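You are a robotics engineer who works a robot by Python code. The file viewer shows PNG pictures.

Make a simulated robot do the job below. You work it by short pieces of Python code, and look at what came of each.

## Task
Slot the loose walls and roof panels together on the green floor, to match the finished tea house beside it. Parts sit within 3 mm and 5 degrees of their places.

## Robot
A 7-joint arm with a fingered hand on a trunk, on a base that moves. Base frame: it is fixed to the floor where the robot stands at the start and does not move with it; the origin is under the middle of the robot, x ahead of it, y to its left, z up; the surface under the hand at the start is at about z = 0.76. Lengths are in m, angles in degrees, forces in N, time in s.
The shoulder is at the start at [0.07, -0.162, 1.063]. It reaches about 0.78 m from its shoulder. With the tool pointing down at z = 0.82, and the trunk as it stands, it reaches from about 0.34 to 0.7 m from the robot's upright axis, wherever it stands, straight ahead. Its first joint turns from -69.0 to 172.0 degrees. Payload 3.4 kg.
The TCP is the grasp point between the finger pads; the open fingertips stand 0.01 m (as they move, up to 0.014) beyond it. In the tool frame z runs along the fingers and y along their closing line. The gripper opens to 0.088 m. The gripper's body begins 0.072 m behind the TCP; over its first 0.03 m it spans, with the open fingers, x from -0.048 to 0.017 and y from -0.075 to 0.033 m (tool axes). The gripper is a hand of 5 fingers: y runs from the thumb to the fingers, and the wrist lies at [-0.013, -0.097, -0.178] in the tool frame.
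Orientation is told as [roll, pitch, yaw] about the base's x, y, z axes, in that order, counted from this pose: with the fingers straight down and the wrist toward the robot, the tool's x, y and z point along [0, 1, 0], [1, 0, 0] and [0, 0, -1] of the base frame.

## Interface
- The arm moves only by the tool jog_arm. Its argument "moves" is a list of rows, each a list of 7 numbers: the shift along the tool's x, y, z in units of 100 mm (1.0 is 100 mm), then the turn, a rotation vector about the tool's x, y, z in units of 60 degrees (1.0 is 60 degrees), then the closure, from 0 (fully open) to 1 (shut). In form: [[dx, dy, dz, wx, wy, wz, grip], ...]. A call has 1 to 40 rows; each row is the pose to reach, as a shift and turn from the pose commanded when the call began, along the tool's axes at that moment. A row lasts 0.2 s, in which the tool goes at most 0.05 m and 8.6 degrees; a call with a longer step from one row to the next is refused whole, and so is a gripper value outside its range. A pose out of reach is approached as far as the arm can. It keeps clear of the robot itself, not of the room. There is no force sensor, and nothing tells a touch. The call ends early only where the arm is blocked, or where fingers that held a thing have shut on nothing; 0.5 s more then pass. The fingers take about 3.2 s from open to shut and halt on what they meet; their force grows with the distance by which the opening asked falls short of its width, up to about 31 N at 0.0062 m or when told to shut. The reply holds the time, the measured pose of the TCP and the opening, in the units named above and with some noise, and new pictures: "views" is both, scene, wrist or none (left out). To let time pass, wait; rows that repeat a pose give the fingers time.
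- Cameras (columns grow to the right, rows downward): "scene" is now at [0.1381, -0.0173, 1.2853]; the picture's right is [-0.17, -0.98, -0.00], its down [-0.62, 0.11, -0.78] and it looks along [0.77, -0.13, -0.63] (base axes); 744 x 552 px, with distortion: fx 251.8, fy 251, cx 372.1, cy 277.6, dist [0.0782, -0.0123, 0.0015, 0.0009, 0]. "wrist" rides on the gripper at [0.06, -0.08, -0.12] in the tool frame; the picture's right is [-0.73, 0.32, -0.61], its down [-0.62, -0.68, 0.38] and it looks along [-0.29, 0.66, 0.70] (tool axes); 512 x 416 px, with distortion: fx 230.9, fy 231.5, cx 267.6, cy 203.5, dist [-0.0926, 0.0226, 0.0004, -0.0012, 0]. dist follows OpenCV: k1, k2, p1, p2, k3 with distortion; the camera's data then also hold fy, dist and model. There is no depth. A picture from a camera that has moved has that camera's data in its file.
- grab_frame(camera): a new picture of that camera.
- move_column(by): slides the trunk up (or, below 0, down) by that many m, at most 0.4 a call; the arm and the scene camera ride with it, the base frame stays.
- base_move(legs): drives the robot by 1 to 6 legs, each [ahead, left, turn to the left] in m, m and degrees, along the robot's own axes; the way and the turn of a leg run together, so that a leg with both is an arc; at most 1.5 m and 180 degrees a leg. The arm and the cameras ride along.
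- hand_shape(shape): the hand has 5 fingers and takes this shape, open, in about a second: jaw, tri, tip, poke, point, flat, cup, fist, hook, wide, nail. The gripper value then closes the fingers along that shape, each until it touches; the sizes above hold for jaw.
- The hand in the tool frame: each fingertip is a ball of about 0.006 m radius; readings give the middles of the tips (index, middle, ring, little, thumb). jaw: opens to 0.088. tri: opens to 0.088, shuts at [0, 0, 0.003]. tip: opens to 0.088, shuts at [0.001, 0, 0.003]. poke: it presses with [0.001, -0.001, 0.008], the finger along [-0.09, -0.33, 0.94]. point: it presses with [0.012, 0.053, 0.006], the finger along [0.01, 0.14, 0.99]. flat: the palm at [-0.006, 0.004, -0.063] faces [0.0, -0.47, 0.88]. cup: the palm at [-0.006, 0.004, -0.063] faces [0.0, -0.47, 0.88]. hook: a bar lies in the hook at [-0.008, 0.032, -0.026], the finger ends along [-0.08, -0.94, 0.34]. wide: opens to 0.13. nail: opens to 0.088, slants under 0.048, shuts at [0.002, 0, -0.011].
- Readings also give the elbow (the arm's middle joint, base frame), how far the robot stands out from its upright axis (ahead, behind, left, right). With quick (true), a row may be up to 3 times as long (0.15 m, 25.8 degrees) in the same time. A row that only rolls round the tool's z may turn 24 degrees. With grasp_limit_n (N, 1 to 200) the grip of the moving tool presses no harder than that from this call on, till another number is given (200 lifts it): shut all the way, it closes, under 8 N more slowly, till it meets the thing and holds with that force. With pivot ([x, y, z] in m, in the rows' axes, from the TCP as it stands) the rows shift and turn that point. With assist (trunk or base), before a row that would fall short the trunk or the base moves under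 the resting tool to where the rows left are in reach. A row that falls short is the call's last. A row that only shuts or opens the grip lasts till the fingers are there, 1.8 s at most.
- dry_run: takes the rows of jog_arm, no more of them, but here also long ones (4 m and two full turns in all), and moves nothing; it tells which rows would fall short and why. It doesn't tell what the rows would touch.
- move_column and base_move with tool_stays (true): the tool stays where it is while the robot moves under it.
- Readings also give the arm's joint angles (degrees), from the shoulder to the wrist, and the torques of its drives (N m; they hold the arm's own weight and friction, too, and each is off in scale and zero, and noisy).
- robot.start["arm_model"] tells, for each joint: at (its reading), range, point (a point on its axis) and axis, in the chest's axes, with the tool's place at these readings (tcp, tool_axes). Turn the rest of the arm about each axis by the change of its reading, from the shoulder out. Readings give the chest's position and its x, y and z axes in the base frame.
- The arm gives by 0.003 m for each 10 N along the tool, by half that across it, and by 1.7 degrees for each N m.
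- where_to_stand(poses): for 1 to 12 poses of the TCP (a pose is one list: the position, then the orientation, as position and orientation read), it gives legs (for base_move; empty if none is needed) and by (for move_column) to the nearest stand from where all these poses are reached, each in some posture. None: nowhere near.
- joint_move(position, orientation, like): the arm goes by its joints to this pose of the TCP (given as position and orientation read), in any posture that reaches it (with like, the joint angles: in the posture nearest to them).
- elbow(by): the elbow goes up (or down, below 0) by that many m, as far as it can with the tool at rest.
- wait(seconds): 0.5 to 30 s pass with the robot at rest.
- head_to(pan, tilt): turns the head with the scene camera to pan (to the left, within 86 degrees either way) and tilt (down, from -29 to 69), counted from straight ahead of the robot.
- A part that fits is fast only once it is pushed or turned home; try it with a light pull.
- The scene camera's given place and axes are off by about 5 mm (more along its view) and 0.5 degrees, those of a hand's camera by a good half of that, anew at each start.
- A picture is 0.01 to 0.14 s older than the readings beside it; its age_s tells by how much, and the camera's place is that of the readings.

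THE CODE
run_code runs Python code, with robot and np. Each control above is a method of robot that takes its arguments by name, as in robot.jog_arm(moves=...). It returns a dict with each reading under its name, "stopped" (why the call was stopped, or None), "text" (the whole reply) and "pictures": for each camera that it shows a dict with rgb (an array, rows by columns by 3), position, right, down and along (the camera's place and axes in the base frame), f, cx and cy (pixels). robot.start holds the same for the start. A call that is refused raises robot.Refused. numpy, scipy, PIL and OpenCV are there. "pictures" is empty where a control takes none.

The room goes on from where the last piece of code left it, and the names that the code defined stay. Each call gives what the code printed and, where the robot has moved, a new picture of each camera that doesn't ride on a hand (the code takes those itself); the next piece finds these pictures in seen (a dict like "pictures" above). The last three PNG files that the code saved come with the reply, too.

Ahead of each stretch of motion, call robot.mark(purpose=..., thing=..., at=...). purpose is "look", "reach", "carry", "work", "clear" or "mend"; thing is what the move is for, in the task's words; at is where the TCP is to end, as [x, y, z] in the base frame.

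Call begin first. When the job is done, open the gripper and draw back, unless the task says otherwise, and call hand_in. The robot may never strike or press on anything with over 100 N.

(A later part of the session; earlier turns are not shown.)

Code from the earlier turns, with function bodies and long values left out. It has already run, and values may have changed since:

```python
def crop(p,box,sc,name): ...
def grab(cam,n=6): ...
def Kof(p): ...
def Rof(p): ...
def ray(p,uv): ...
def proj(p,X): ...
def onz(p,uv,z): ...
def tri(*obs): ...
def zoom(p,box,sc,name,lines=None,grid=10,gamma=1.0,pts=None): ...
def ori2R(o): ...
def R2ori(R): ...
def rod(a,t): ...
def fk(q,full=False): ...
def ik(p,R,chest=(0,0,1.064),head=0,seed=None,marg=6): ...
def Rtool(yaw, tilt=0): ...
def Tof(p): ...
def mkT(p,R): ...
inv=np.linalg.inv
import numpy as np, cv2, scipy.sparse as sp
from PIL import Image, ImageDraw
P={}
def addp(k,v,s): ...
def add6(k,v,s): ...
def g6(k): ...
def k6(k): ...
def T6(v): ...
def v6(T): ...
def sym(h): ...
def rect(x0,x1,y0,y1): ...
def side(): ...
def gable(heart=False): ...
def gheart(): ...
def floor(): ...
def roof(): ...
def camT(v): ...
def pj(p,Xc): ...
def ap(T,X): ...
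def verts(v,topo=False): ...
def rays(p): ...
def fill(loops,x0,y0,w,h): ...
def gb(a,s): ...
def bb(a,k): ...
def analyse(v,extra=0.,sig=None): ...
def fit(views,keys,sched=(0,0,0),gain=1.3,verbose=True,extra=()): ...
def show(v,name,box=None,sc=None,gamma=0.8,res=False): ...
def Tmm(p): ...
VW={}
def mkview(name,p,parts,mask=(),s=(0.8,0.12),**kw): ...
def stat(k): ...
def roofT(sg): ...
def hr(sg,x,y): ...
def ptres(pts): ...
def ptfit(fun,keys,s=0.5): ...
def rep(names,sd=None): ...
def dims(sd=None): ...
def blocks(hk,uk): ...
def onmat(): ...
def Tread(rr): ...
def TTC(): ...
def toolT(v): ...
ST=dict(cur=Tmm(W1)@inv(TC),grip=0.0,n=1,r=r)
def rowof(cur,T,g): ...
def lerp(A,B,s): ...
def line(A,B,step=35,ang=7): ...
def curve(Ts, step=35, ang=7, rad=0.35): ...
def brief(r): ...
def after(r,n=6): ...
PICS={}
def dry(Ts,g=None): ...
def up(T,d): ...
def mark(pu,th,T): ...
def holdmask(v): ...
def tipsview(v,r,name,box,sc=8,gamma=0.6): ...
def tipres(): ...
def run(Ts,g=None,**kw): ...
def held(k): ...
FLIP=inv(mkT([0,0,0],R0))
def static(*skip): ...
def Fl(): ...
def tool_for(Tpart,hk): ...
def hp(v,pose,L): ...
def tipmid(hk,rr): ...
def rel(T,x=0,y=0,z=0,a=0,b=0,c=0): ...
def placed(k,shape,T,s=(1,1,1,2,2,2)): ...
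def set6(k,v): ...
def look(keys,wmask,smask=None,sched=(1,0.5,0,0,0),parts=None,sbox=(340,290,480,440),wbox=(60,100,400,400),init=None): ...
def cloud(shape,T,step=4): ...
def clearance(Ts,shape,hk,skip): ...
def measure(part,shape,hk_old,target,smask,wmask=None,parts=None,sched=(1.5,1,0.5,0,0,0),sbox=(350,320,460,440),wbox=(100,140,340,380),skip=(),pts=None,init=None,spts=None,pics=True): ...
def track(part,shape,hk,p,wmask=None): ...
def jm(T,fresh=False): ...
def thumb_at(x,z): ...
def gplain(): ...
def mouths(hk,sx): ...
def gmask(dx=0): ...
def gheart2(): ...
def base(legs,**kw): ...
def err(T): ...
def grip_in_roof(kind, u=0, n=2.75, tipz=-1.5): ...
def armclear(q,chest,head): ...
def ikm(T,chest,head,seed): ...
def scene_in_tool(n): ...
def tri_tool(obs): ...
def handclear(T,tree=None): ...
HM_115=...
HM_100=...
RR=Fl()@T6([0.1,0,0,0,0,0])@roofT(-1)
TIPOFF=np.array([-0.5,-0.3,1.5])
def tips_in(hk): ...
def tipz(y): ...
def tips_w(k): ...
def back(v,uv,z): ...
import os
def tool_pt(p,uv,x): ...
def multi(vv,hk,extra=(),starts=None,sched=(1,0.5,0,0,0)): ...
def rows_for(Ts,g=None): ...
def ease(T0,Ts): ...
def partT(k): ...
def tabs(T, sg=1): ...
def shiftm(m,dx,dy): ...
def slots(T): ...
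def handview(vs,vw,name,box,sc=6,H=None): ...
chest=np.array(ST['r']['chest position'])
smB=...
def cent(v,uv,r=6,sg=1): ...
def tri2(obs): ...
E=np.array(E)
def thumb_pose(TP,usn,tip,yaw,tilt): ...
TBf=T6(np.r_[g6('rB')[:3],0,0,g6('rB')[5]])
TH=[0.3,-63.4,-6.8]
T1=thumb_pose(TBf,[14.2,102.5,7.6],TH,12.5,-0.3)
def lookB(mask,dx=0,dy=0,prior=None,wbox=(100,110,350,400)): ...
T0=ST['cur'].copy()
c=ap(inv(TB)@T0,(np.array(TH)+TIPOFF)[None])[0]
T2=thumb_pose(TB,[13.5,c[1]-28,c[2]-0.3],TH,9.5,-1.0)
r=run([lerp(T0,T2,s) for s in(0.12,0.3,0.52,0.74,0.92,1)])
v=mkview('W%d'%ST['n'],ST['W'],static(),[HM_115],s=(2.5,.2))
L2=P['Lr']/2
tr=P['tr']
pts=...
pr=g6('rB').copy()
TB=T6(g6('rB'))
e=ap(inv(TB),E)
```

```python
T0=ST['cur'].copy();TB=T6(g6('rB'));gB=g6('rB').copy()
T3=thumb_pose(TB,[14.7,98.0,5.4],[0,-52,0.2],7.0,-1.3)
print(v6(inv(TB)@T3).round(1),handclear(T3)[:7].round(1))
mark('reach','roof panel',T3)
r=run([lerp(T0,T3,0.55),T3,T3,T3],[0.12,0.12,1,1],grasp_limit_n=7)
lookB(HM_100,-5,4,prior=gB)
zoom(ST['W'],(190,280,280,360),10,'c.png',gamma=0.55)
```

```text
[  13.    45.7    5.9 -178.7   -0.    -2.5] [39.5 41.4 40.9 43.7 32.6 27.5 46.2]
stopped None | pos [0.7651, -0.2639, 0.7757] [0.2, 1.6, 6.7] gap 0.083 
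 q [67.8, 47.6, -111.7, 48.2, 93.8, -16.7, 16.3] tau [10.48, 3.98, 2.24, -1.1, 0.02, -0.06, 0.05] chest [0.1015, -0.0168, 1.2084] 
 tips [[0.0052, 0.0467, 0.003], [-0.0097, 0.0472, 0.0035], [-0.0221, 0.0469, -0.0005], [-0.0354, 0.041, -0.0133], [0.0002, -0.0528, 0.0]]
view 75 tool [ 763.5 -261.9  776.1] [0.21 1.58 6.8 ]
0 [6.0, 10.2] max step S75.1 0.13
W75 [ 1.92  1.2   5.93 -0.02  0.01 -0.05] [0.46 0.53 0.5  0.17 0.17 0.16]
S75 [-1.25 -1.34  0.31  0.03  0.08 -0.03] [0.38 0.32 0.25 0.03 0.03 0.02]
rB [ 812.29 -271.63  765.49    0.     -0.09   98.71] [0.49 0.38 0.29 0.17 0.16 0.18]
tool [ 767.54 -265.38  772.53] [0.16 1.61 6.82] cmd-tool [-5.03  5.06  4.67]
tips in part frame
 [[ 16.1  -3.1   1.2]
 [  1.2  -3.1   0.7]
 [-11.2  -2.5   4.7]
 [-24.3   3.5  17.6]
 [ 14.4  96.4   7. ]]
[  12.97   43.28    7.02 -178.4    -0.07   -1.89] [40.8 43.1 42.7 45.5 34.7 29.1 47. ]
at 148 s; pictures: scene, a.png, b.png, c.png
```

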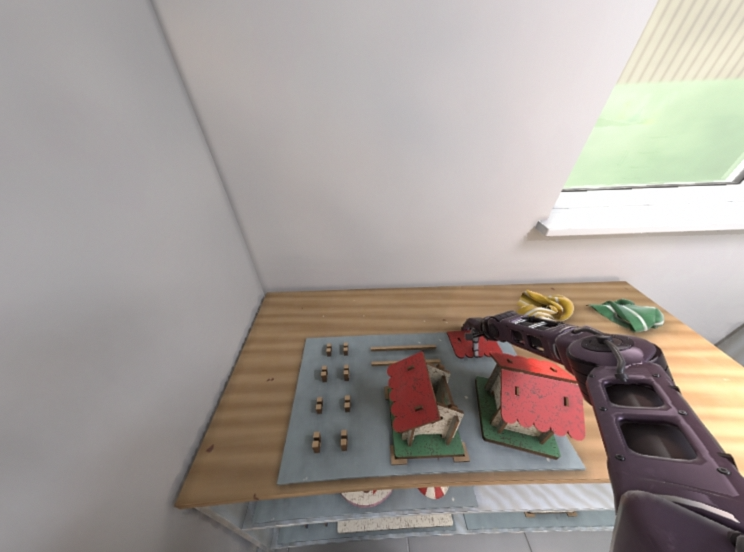

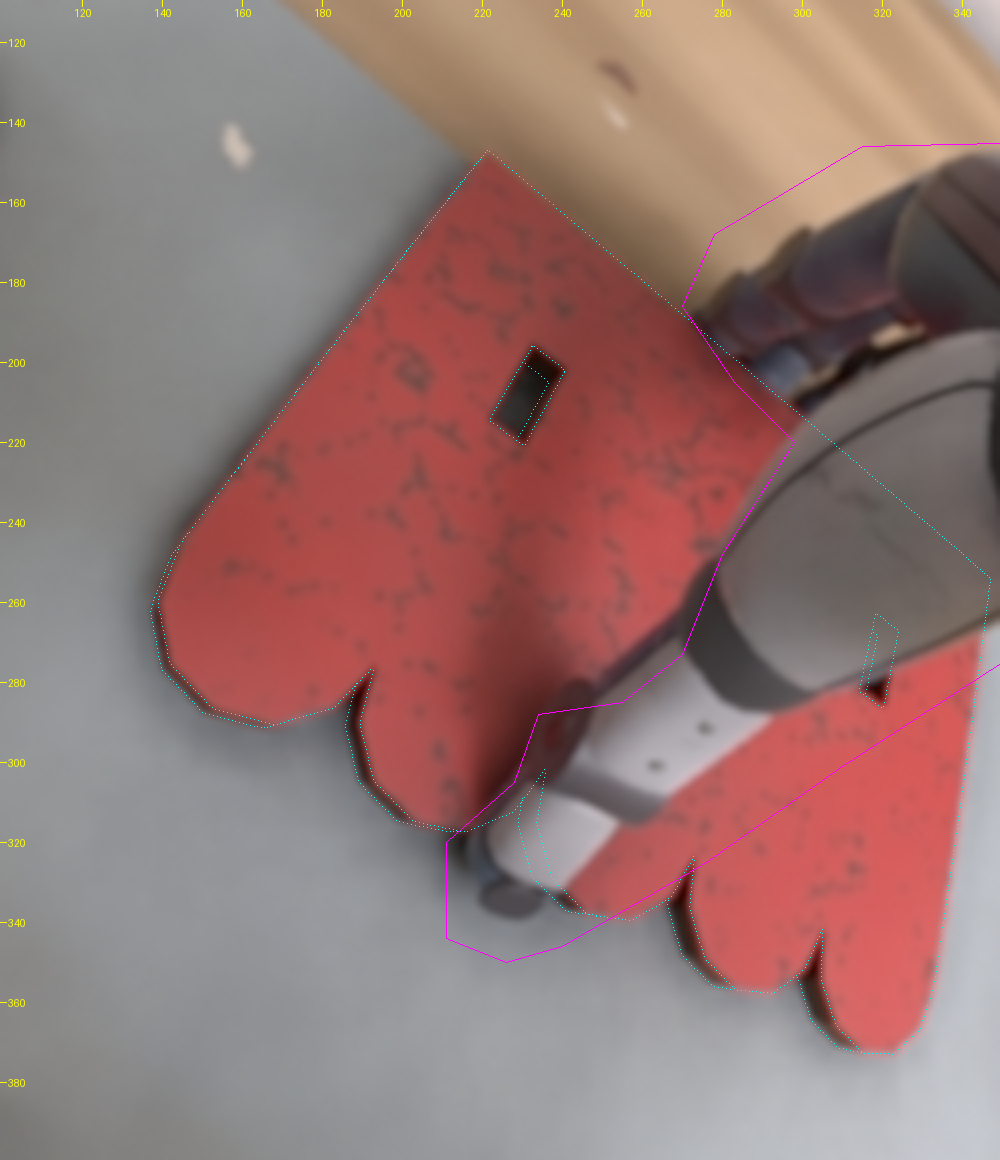

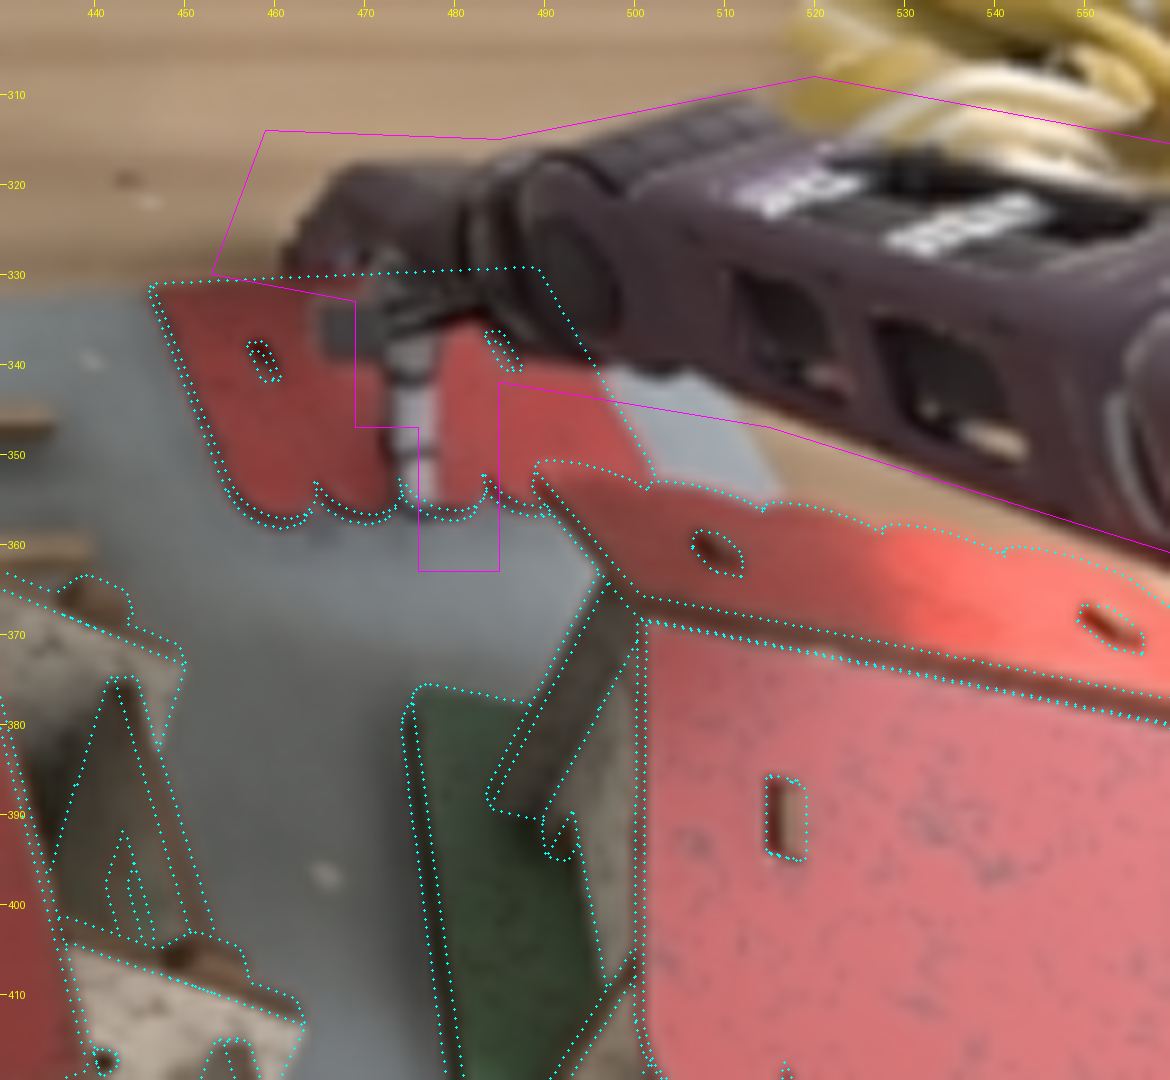

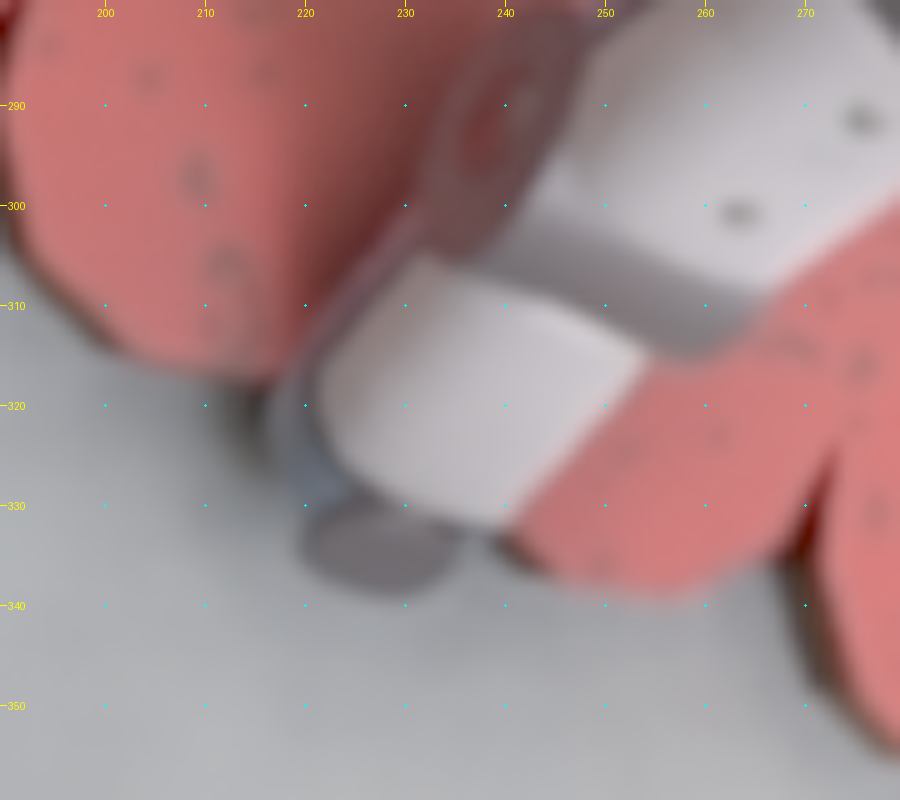

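```python
add6('hB',v6(inv(ST['cur'])@T6(g6('rB'))@inv(FLIP)),[4]*6);print(g6('hB').round(2))
T0=ST['cur'].copy();Tg=up(T0,5.5)
mark('carry','roof panel',tool_for(RR,'hB'))
r=run([up(T0,1.5),up(T0,3.5),Tg],[0.37]*3)
track('rB',roof,'hB',ST['W'],HM_100)
hk=measure('rB',roof,'hT',T6(g6('rB')),None,wmask=HM_100,wbox=(100,110,350,400));tips_in(hk)
zoom(ST['W'],(190,280,280,360),10,'c.png',gamma=0.55)
```

```text
[-11.54  43.87   5.78   0.12  -1.6  -91.89]
stopped None | pos [0.7632, -0.2617, 0.7813] [0.3, 1.6, 6.7] gap 0.0803 
 q [70.9, 47.9, -116.9, 50.1, 94.8, -15.6, 18.6] tau [10.08, 2.96, 2.23, -1.23, -0.02, 0.08, 0.05] chest [0.1009, -0.0166, 1.2083] 
 tips [[0.0047, 0.0426, 0.0034], [-0.009, 0.0426, 0.0039], [-0.0231, 0.0448, 0.0021], [-0.0354, 0.041, -0.0133], [-0.0012, -0.0455, 0.0025]]
view 76 tool [ 763.7 -261.2  781.5] [0.33 1.6  6.77]
[ -9.69  38.44  12.39  -6.39   9.14 -98.94] 9.7
0 [10.2] max step h76_.1 0.19
W76 [ 0.  0.  0. -0. -0.  0.] [2.5 2.5 2.5 0.2 0.2 0.2]
h76_ [ -8.7   35.42  11.5   -8.34  11.4  -98.65] [0.13 0.18 0.16 0.13 0.17 0.11]
part vs target [ 7.83 11.64  3.47 13.09 -8.6   4.81] cmd-tool [-1.27  0.93  1.2 ]
tips in part frame
 [[ 12.8  -7.3   6.4]
 [ -0.8  -5.3   7.5]
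 [-14.6  -5.   11.3]
 [-24.1   3.5  26.8]
 [ 17.7  79.2 -11. ]]
at 149 s; pictures: scene, a.png, c.png
```

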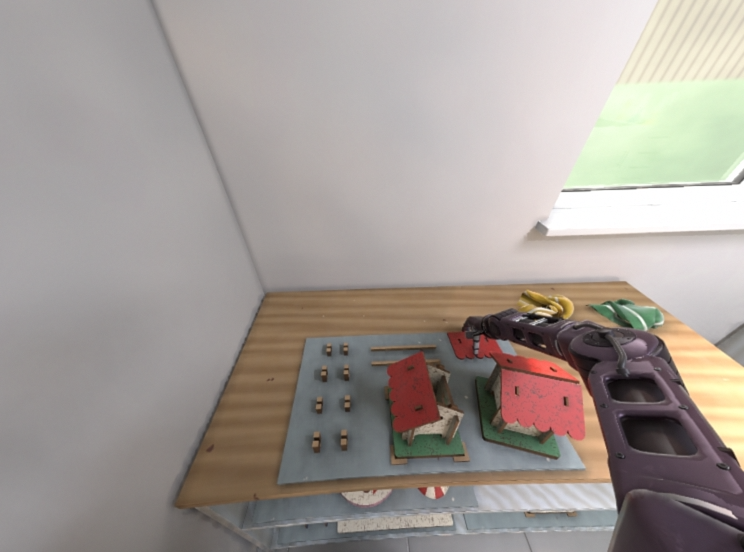

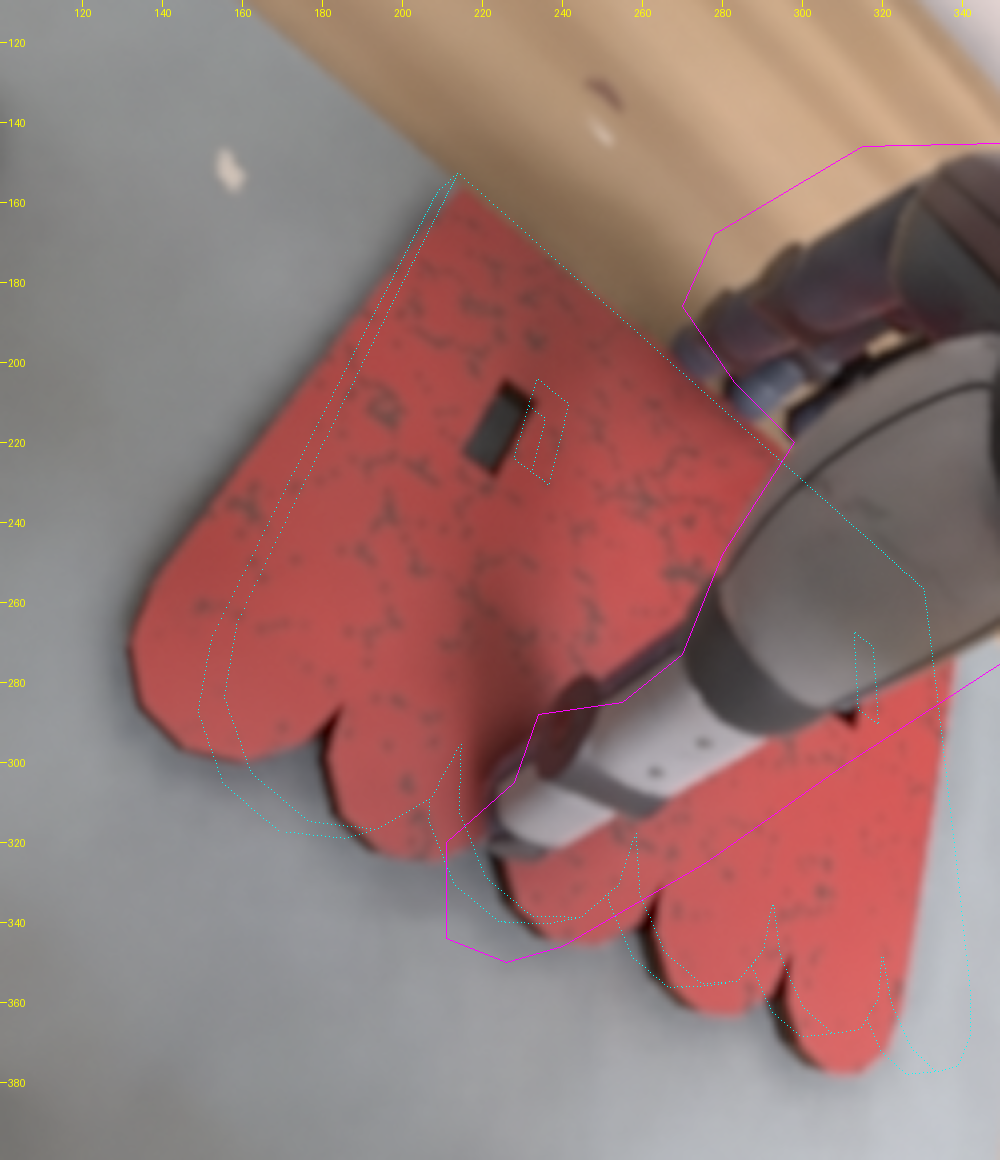

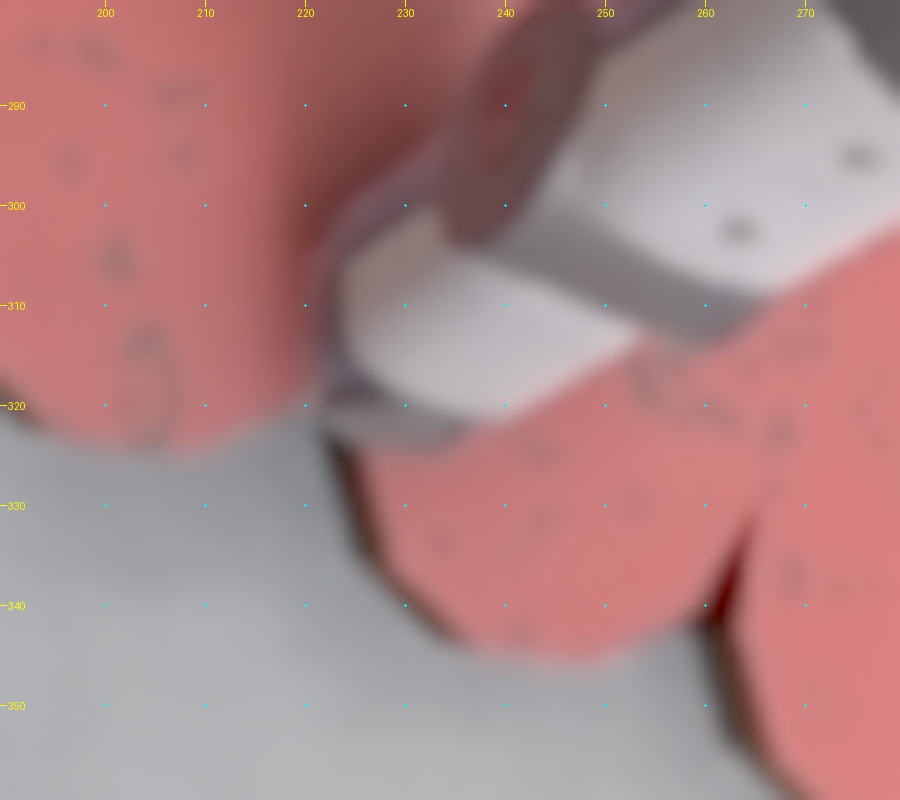

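```python
del VW['W76'];gB=g6('rB').copy()
v=mkview('W76',ST['W'],static(),[HM_100],s=(2.5,.2));set6('W76',g6('W75'));add6('rB',gB,[5,5,3,3,3,5])
pts=[((L2,0,tr),(215,156.5)),((P['gs'],P['rd'],tr),(224.3,216.2)),((42.6,84.66,tr),(185.2,284.5)),((-14.2,84.66,tr),(265.5,329)),((-42.6,84.66,tr),(298,347.5))]
ptfit(lambda:hp(v,lambda v:T6(g6('rB')),pts),k6('rB'),s=0.4);print(g6('rB').round(2))
HM_B=[(205,352),(212,300),(226,274),(262,250),(272,228),(280,216),(264,202),(266,184),(315,144),(512,144),(512,416),(430,416),(362,272),(300,298),(240,326)]
look(['rB'],HM_B,shiftm(smB,-7,3),init=g6('W75'),wbox=(100,110,350,400),sbox=(430,300,560,420));tips_w('rB')
TB=T6(g6('rB'));e=ap(inv(TB),E);print('mat edge',np.polyfit(e[:,0],e[:,1],1))
a=VW['W74']
for uv in[(373,301),(368,360),(363,410)]: X=np.array(back(a,uv,765)).reshape(1,3);print(X.round(1),ap(inv(TB),X).round(1))
print(ST['r']['text'])
```

```text
rms px 0.2764681612384288 max 0.5012222205147623
[ 808.99 -272.22  764.81   -0.51    1.47   98.53]
0 [5.9, 8.8] max step S76.1 0.08
W76 [ 2.67  0.56  2.66  0.02 -0.01 -0.01] [0.53 0.62 1.74 0.19 0.19 0.17]
S76 [-0.99 -1.74  0.47 -0.01  0.06 -0.02] [0.38 0.31 0.24 0.03 0.03 0.02]
rB [ 807.16 -271.02  767.31   -0.05   -0.21   98.76] [1.03 0.61 1.37 0.21 0.18 0.18]
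tool [ 766.32 -263.95  780.99] [0.33 1.59 6.79] cmd-tool [-3.86  3.65  1.71]
tips in part frame
 [[ 16.   -3.    7.6]
 [  2.3  -2.5   7. ]
 [-11.9  -4.3   8.7]
 [-24.1  -0.5  24.2]
 [ 13.1  85.2  11. ]]
mat edge [-0.0175 -4.8049]
[[ 823.3 -385.4  765. ]] [[-115.5    1.5   -1.9]]
[[ 773.2 -392.5  765. ]] [[-114.9   52.1   -1.9]]
[[ 740.1 -396.7  765. ]] [[-114.    85.4   -1.8]]
time: 149.4
position: [0.7632, -0.2617, 0.7813]
orientation: [0.3, 1.6, 6.7]
finger_gap: 0.0803
shape: wide
fingertips: [[0.0047, 0.0426, 0.0034], [-0.009, 0.0426, 0.0039], [-0.0231, 0.0448, 0.0021], [-0.0354, 0.041, -0.0133], [-0.0012, -0.0455, 0.0025]]
joint angles: [70.9, 47.9, -116.9, 50.1, 94.8, -15.6, 18.6]
joint torques: [10.08, 2.96, 2.23, -1.23, -0.02, 0.08, 0.05]
elbow: [0.4667, -0.3064, 1.1189]
joints allow a turn about the tool's z of: [0.0, 0.0]
trunk travel left (down, up): [-0.694, 0.246]
robot x, y, heading: [0.1011, -0.0137, 15.0]
stands out: [0.642, 0.261, 0.261, 0.462]
chest position: [0.1009, -0.0166, 1.2083]
chest axes: [[0.9675, 0.253, -0.0004], [-0.253, 0.9675, 0.0018], [0.0009, -0.0016, 1.0]]
head pan, tilt: [-9.9, 38.8]
at 149 s; pictures: a.png, b.png
```

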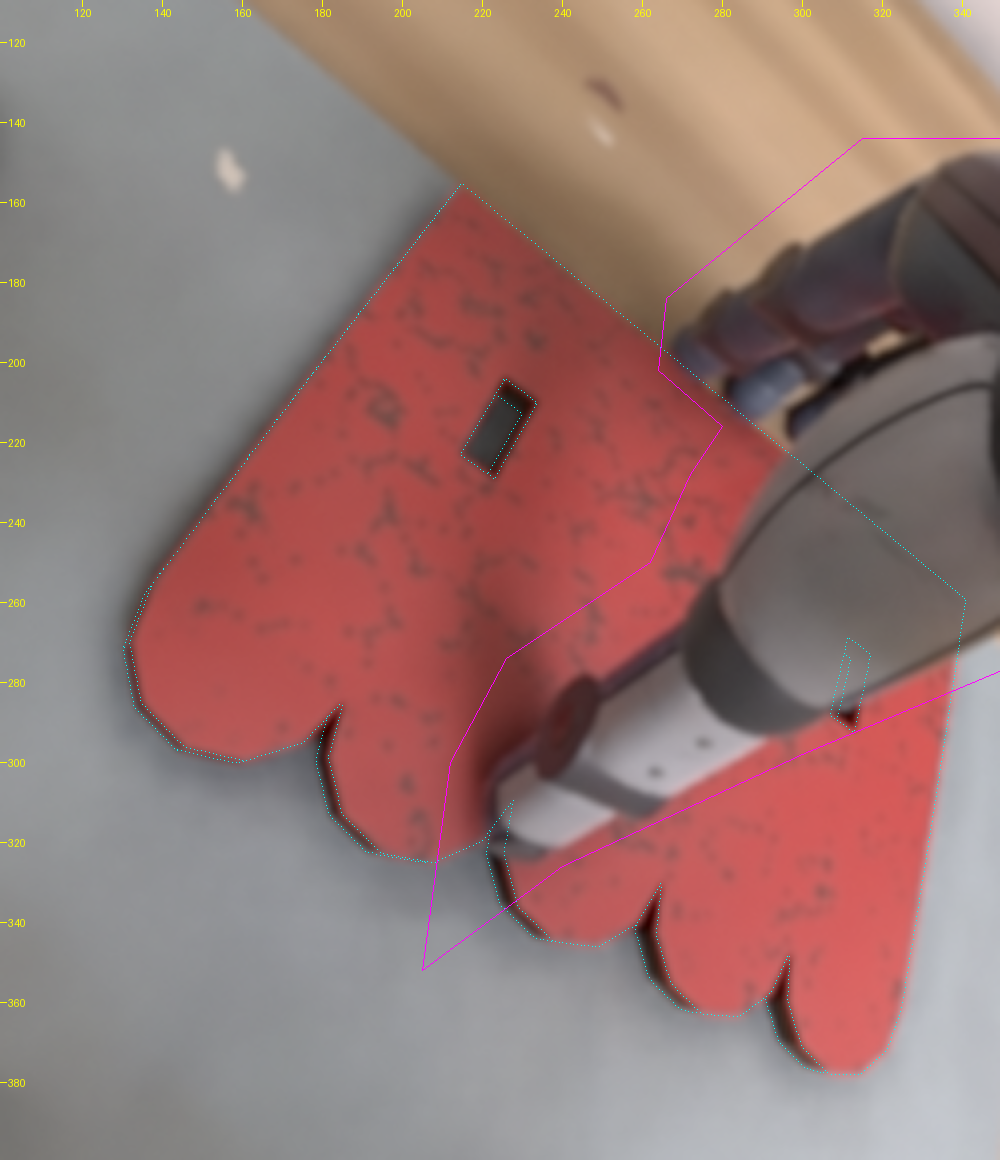

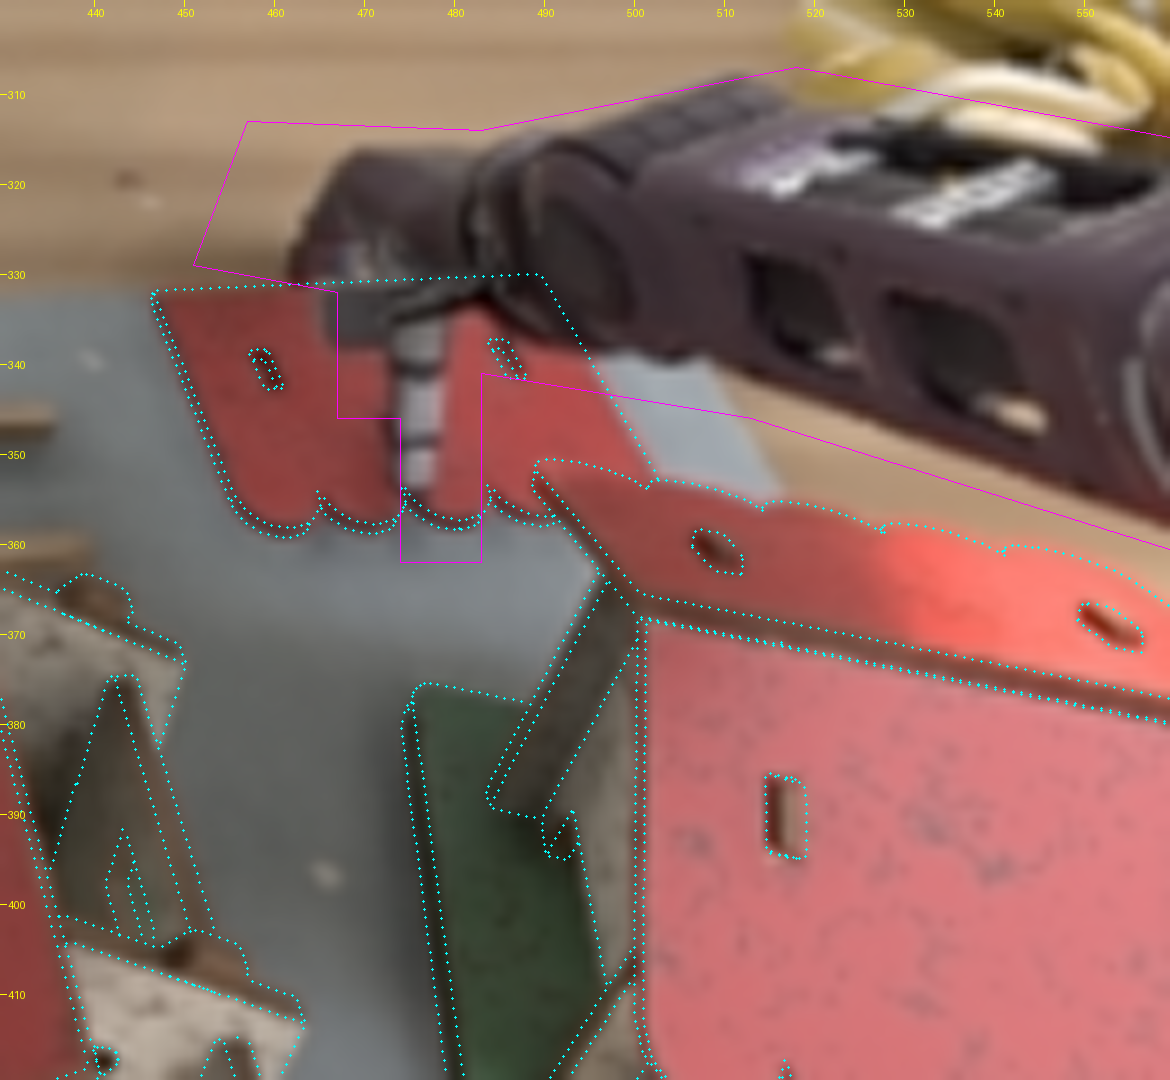

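```python
add6('rB',np.r_[808.7,-271.3,765.3,0,0,98.7],[4,4,0.3,0.3,0.3,4]);set6('W76',g6('W76')+[0,1.3,2.0,0,0,0])
vv=[VW['W76'],VW['S76']];sd=fit(vv,k6('W76')+k6('S76')+k6('rB'),sched=(1,0.5,0,0,0),gain=1.1,verbose=False);rep(['W76','rB'],sd);print([round(analyse(v)['rms'],1) for v in vv]);ST['cur']=toolT(vv[0]);tips_w('rB');TB=T6(g6('rB'))
s=VW['S71']
for nm,uv,z in[('cloth',(517,306),757),('cloth',(527,320),757),('cloth',(540,324),757),('cloth',(565,321),757),('corner',(505,329),765),('table near',(300,497),755),('table near',(580,483),755)]: print(nm,np.array(back(s,uv,z)).round())
zoom(s['p'],(470,270,620,400),7,'a.png')
a=VW['W74'];A=a['p']['rgbf'];D=A[:,:,0]-A[:,:,2];ER=[]
for y in range(308,414,8):
    x0=int(373-(y-301)*0.09);row=D[y,x0-7:x0+8];m=(row[:3].mean()+row[-3:].mean())/2;i=np.argmax(row>m);ER.append(np.array(back(a,(x0-7+i-1+(m-row[i-1])/(row[i]-row[i-1]),y),765.39)).reshape(3))
ER=np.array(ER);pR_=np.polyfit(ER[:,0],ER[:,1],1);pF_=np.polyfit(E[:,1],E[:,0],1);print('right edge',np.degrees(np.arctan(pR_[0])),'far edge',np.degrees(np.arctan(-pF_[0])))
cx=820
for i in range(9): cy=np.polyval(pR_,cx);cx=np.polyval(pF_,cy)
print('corner',cx,cy);MC=T6([cx,cy,765.3,0,0,7.7])
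```

```text
W76 [ 2.45  0.99  4.99 -0.03  0.03 -0.06] [0.47 0.54 0.49 0.17 0.16 0.16]
rB [ 808.33 -271.81  765.39    0.03   -0.13   98.74] [0.48 0.36 0.29 0.17 0.16 0.18]
[6.0, 8.8]
tips in part frame
 [[ 16.   -3.    7.6]
 [  2.3  -2.5   7.1]
 [-11.9  -4.3   8.8]
 [-24.1  -0.5  24.2]
 [ 13.1  85.2  10.9]]
cloth [[ 959. -480.  757.]]
cloth [[ 891. -488.  757.]]
cloth [[ 877. -524.  757.]]
cloth [[ 899. -611.  757.]]
corner [[ 835. -396.  765.]]
table near [[368. 157. 755.]]
table near [[ 443. -412.  755.]]
right edge 7.434745170549192 far edge 7.759229307397998
corner 827.4742238194654 -384.5041123421494
at 149 s; pictures: a.png
```

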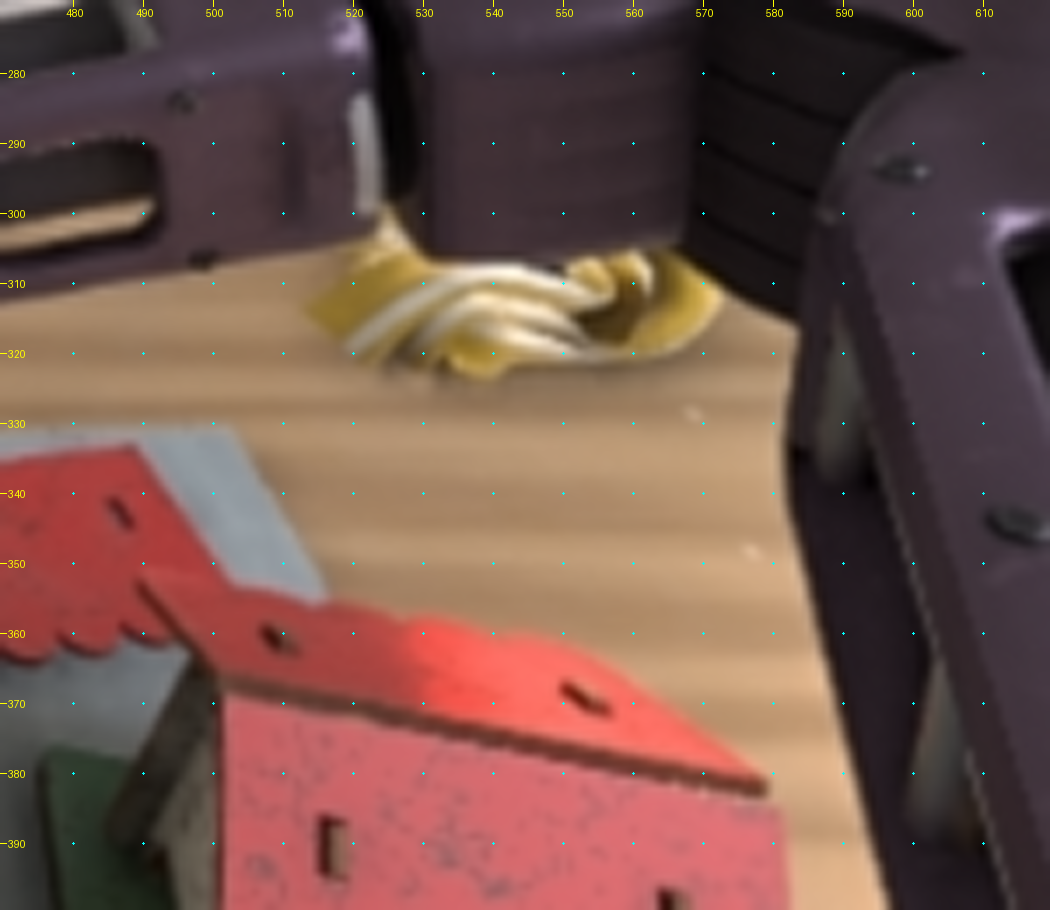

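```python
TBc=MC@T6([4,17.7,0,0,0,98])
THc=[0,-52,0.2]
GB=inv(TB)@thumb_pose(TB,[-14.2,98.3,7.0],THc,g6('rB')[5]-90+3,0)
print(v6(GB).round(1))
Ps={'start':TB@GB,'end':TBc@GB,'deep':up(TBc@GB,-7),'lift':up(TBc@GB,150),'hover':rel(RR,0,0,50)@GB,'seat':rel(RR,0,0,-4)@GB}
for k,T in Ps.items(): print(k,T[:3,3].round(),R2ori(T[:3,:3]).round(),handclear(T)[:13].min().round())
q0_=np.array(ST['r']['joint angles'])
for d,dz,hd in[(0,0,14.66),(0,-0.06,14.66),(0.1,0,14.66),(0.13,0,14.66),(0.16,0,14.66)]:
    c=chest+[0.132*d,-0.991*d,dz];print(d,dz,hd);q=q0_
    for k,T in Ps.items():
        q,m=ikm(T,c,hd,q);print('   ',k,q.round(),round(m),armclear(q,c,hd))
Image.fromarray(ST['S']['rgb']).save('a.png')
```

```text
[-11.   46.1   8.7 180.    0.1   3. ]
start [ 764. -290.  774.] [ 0.  0. 12.] 11.0
end [ 788. -389.  774.] [-0. -0. 19.] 29.0
deep [ 788. -389.  767.] [-0. -0. 19.] 27.0
lift [ 788. -389.  924.] [-0. -0. 19.] 127.0
hover [ 545. -168.  959.] [ -2. -35. 101.] 25.0
seat [ 541. -137.  915.] [ -2. -35. 101.] 12.0
0 0 14.66
    start [ 59.  48. -94.  40. 112. -21. -18.] 25 (33, array([ 450., -310., 1091.]))
    end [ 55.  44. -71.  12. 129. -37. -65.] -99 (37, array([ 454., -290., 1077.]))
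    deep [ 54.  44. -72.  12. 131. -37. -65.] -99 (31, array([ 453., -289., 1074.]))
    lift [ 74.  49. -82.  12. 122. -53. -54.] -99 (154, array([ 474., -305., 1151.]))
    hover [  24.   73.  -39.   88.  150.  -72. -102.] 9 (78, array([ 344., -419., 1122.]))
    seat [  25.   68.  -45.   87.  148.  -67. -105.] 14 (33, array([ 352., -405., 1097.]))
0 -0.06 14.66
    start [  74.   56. -110.   56.  101.  -21.    1.] 37 (32, array([ 447., -342., 1087.]))
    end [ 63.  46. -90.  12. 140. -43. -62.] -99 (27, array([ 464., -297., 1045.]))
    deep [ 64.  46. -98.  12. 149. -41. -63.] -99 (21, array([ 463., -296., 1042.]))
    lift [ 83.  41. -94.  -6. 131. -64. -60.] -21 (137, array([ 496., -267., 1117.]))
    hover [ 100.   20.  -47.  -70.   82. -121. -164.] -85 (78, array([ 511., -161., 1222.]))
    seat [ 106.   45.    2.  -72.   42.  -83. -150.] -87 (33, array([ 460., -313., 1239.]))
0.1 0 14.66
    start [  70.   46. -114.   60.   60.  -17.   50.] 33 (37, array([ 483., -395., 1118.]))
    end [  65.   38. -129.   20.    0.   28.  116.] 5 (53, array([ 484., -364., 1085.]))
    deep [  61.   35. -125.   12.   -1.   32.  116.] -99 (40, array([ 480., -350., 1067.]))
    lift [  98.   57. -133.   61.  -54.   25.  162.] 10 (179, array([ 464., -447., 1216.]))
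    hover [  73.   72. -101.  101.  -13.   48.   70.] 33 (78, array([ 407., -498., 1168.]))
    seat [  67.   65. -101.   98.  -11.   43.   63.] 38 (33, array([ 426., -476., 1143.]))
0.13 0 14.66
    start [  68.   45. -108.   63.   52.  -23.   56.] 39 (37, array([ 487., -419., 1111.]))
    end [ 52.  44. -70.  37.  98. -29. -27.] 22 (51, array([ 465., -423., 1070.]))
    deep [ 52.  42. -69.  33.  99. -29. -30.] 18 (44, array([ 467., -415., 1065.]))
    lift [ 64.  61. -70.  67.  80. -45.   1.] 36 (160, array([ 447., -490., 1142.]))
    hover [ 23.  58. -33. 104. 128. -58. -79.] 23 (76, array([ 378., -506., 1058.]))
    seat [ 22.  52. -37. 100. 123. -55. -81.] 26 (33, array([ 381., -483., 1030.]))
0.16 0 14.66
    start [  68.   42. -108.   65.   46.  -26.   63.] 39 (37, array([ 496., -437., 1109.]))
    end [ 59.  46. -91.  45. 100. -22. -12.] 30 (64, array([ 477., -456., 1088.]))
    deep [ 58.  45. -90.  43. 102. -22. -15.] 28 (58, array([ 477., -451., 1082.]))
    lift [ 76.  61. -90.  72.  81. -39.  11.] 42 (172, array([ 460., -516., 1167.]))
    hover [ 34.  60. -49. 106. 132. -49. -80.] 32 (78, array([ 403., -533., 1077.]))
    seat [ 32.  53. -52. 102. 128. -46. -82.] 35 (33, array([ 409., -508., 1048.]))
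at 149 s; pictures: a.png
```

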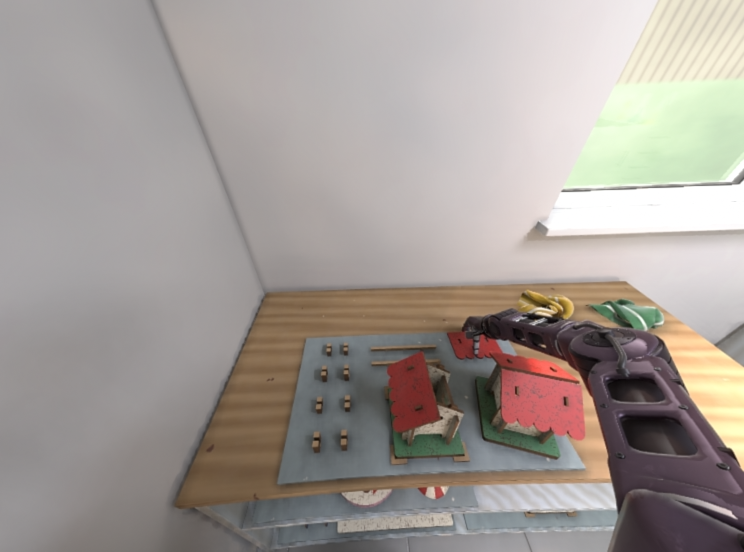

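```python
for k,T in Ps.items(): print(k,handclear(T).round())
print([int(handclear(lerp(Ps['start'],Ps['end'],s))[:7].min()) for s in np.linspace(0,1,11)])
print(list(VW.keys()))
S0=robot.start['pictures']['scene']
zoom(S0,(330,380,744,552),3,'t.png',gamma=0.8,grid=20);A=np.array(Image.open('t.png'))
zoom(PICS[74][1],(330,400,744,552),3,'t.png',gamma=0.8,grid=20);B=np.array(Image.open('t.png'));os.remove('t.png')
Image.fromarray(np.vstack([A,B])).save('a.png')
zoom(PICS[71][0],(0,0,300,400),3,'b.png',gamma=1.5,grid=50)
```

```text
start [ 11.  24.  31.  40.  33.  28.  46.  70.  77.  92. 101.  69.  77.  52. 175. 180. 179.]
end [ 29.  53.  63.  72.  64.  68.  87. 106. 118. 127. 139. 102. 111.  91. 207. 216. 217.]
deep [ 27.  50.  60.  70.  59.  66.  87. 107. 119. 129. 141. 105. 109.  90. 207. 216. 216.]
lift [143. 161. 169. 178. 181. 169. 161. 156. 165. 165. 175. 137. 127.  95. 204. 213. 217.]
hover [72. 78. 79. 82. 74. 62. 55. 53. 54. 63. 65. 34. 25. 12. 59. 58. 72.]
seat [40. 45. 42. 40. 29. 17. 12. 27. 30. 50. 52. 21. 29. 40. 10.  8. 18.]
[10, 7, 8, 10, 13, 15, 17, 21, 22, 26, 29]
['S0', 'S1', 'W0', 'W1', 'W2', 'W3', 'W4', 'S4', 'W5', 'S5', 'W6', 'S6', 'W7', 'S7', 'W8', 'S8', 'W9', 'S9', 'W10', 'S10', 'W11', 'S11', 'W13', 'S13', 'W14', 'W15', 'W16', 'S16', 'W17', 'S17', 'W19', 'S19', 'W20', 'S20', 'W21', 'S21', 'W22', 'S22', 'W23', 'S23', 'W24', 'S24', 'W25', 'S25', 'W26', 'S26', 'W27', 'S27', 'W28', 'S28', 'W29', 'S29', 'W30', 'S30', 'W32', 'S32', 'W33', 'W34', 'S34', 'W35', 'S35', 'W36', 'S36', 'W37', 'S37', 'W38', 'S38', 'W39', 'S39', 'W40', 'S40', 'W41', 'S41', 'W43', 'W44', 'W45', 'S45', 'W46', 'S46', 'W47', 'S47', 'W48', 'S48', 'W49', 'S49', 'W50', 'S50', 'W51', 'S51', 'W52', 'S52', 'W53', 'S53', 'W55', 'W56', 'W57', 'W58', 'W59', 'W60', 'W61', 'W62', 'W63', 'W64',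 'W65', 'W66', 'W67', 'S67', 'W68', 'S68', 'W69', 'S69', 'W70', 'S70', 'W71', 'S71', 'W72', 'S72', 'W73', 'S73', 'W74', 'S74', 'W75', 'S75', 'W76', 'S76']
at 149 s; pictures: a.png, b.png
```

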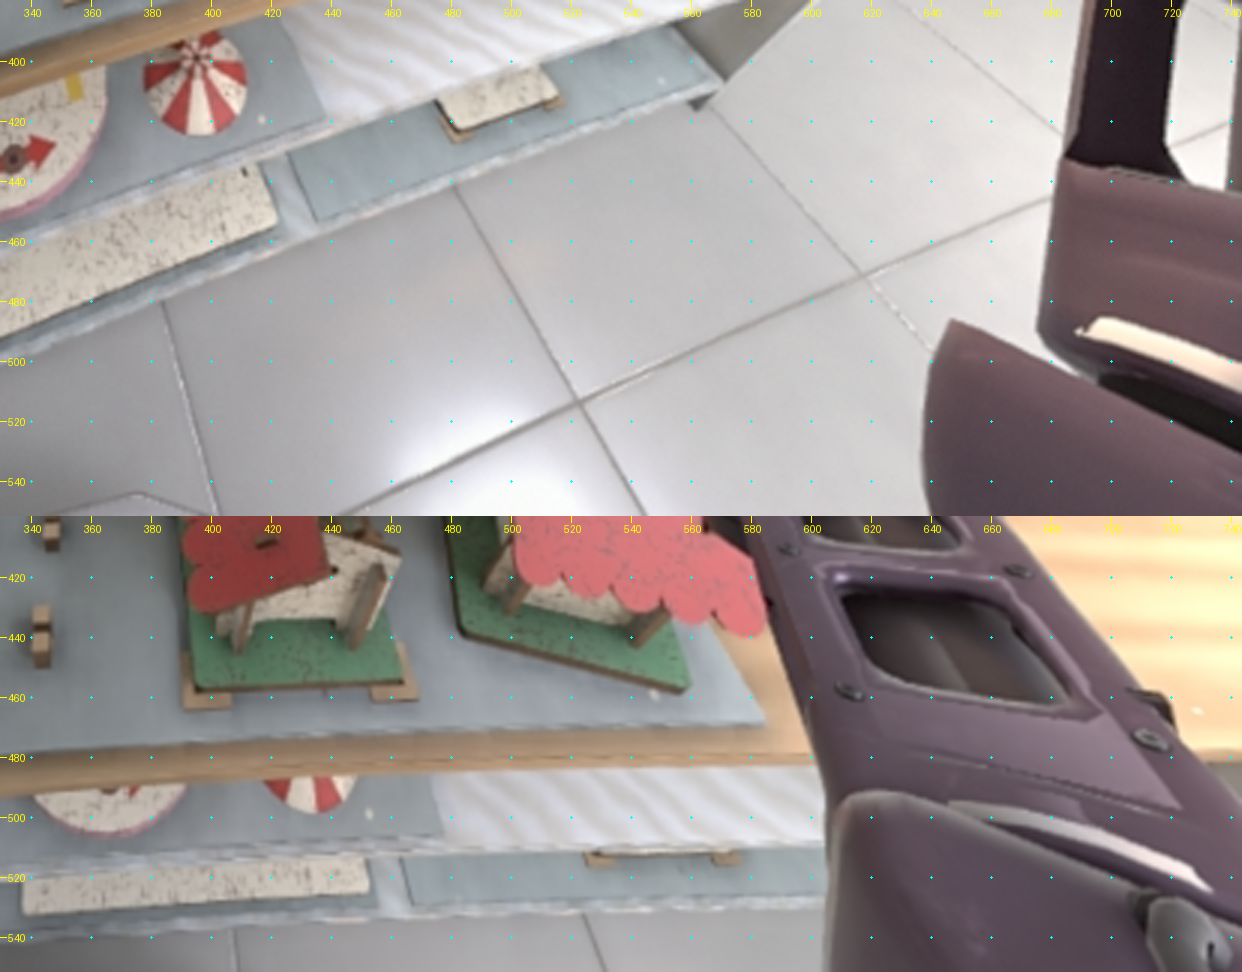

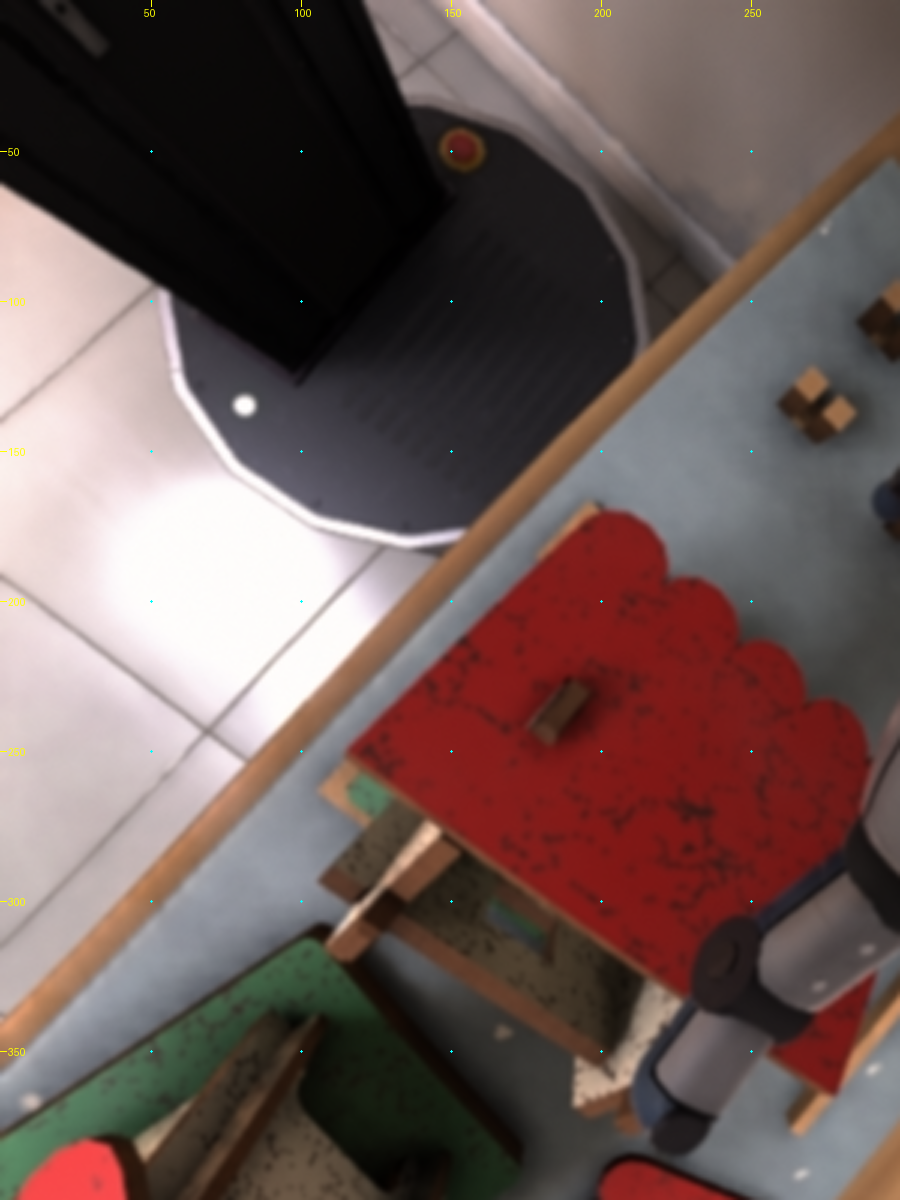

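```python
yB=g6('rB')[5]-90
GB=inv(TB)@thumb_pose(TB,[-14.2,98.3,7.0],THc,yB,-0.2)
T0=ST['cur'].copy();Th=rel(TB@GB,0,12,-8)
Ts=[up(T0,1.5),lerp(up(T0,2),Th,0.15),lerp(up(T0,2),Th,0.45),lerp(up(T0,2),Th,0.75),lerp(up(T0,2),Th,0.93),Th]
print([int(handclear(T)[:13].min()) for T in Ts])
mark('mend','roof panel',TB@GB)
r=run(Ts,[0.3,0.24,0.18,0.12,0.05,0])
aim=ST['cur'].copy()
d=np.array([0.132*0.17-0.004,-0.991*0.17]);h=np.radians(15.0)
leg=[float(d@[np.cos(h),np.sin(h)]),float(d@[-np.sin(h),np.cos(h)]),0];print(leg)
r=base([leg],tool_stays=True);print(r['time'],r['elbow'],aim[:3,3].round(1))
zoom(ST['W'],(0,0,512,416),2,'a.png',grid=50)
```

```text
[33, 35, 35, 30, 28, 27]
stopped None | pos [0.7738, -0.2885, 0.7842] [-0.2, 0.0, 8.8] gap 0.1288 
 q [63.9, 48.4, -102.2, 41.7, 107.9, -19.0, -7.1] tau [11.35, 4.02, 3.37, -1.51, 0.09, 0.47, 0.08] chest [0.1015, -0.0171, 1.2082] 
 tips [[0.0057, 0.0718, -0.0125], [-0.0094, 0.0713, -0.0114], [-0.0231, 0.0715, -0.0135], [-0.038, 0.0642, -0.0298], [-0.0002, -0.0699, -0.013]]
view 77 tool [ 772.9 -289.1  783.4] [-0.16 -0.01  8.82]
[-0.02579157229165125, -0.16750214714660983, 0]
[0.1163, -0.1807, 14.6]
stopped None | pos [0.7745, -0.2869, 0.7831] [-0.2, 0.0, 8.9] gap 0.1287 
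 q [73.0, 39.0, -114.9, 64.0, 47.6, -27.4, 69.3] tau [13.37, 2.02, 4.0, -0.67, -0.15, 0.28, 0.08] chest [0.118, -0.1852, 1.2078] 
 tips [[0.0057, 0.0718, -0.0125], [-0.0094, 0.0713, -0.0114], [-0.0231, 0.0715, -0.0135], [-0.038, 0.0642, -0.0298], [-0.0004, -0.071, -0.0139]]
view 78 tool [ 772.2 -286.1  783.2] [-0.14  0.25  8.92]
155.2 [0.5013, -0.4286, 1.1233] [ 776.8 -290.5  781.9]
at 155 s; pictures: scene, a.png
```

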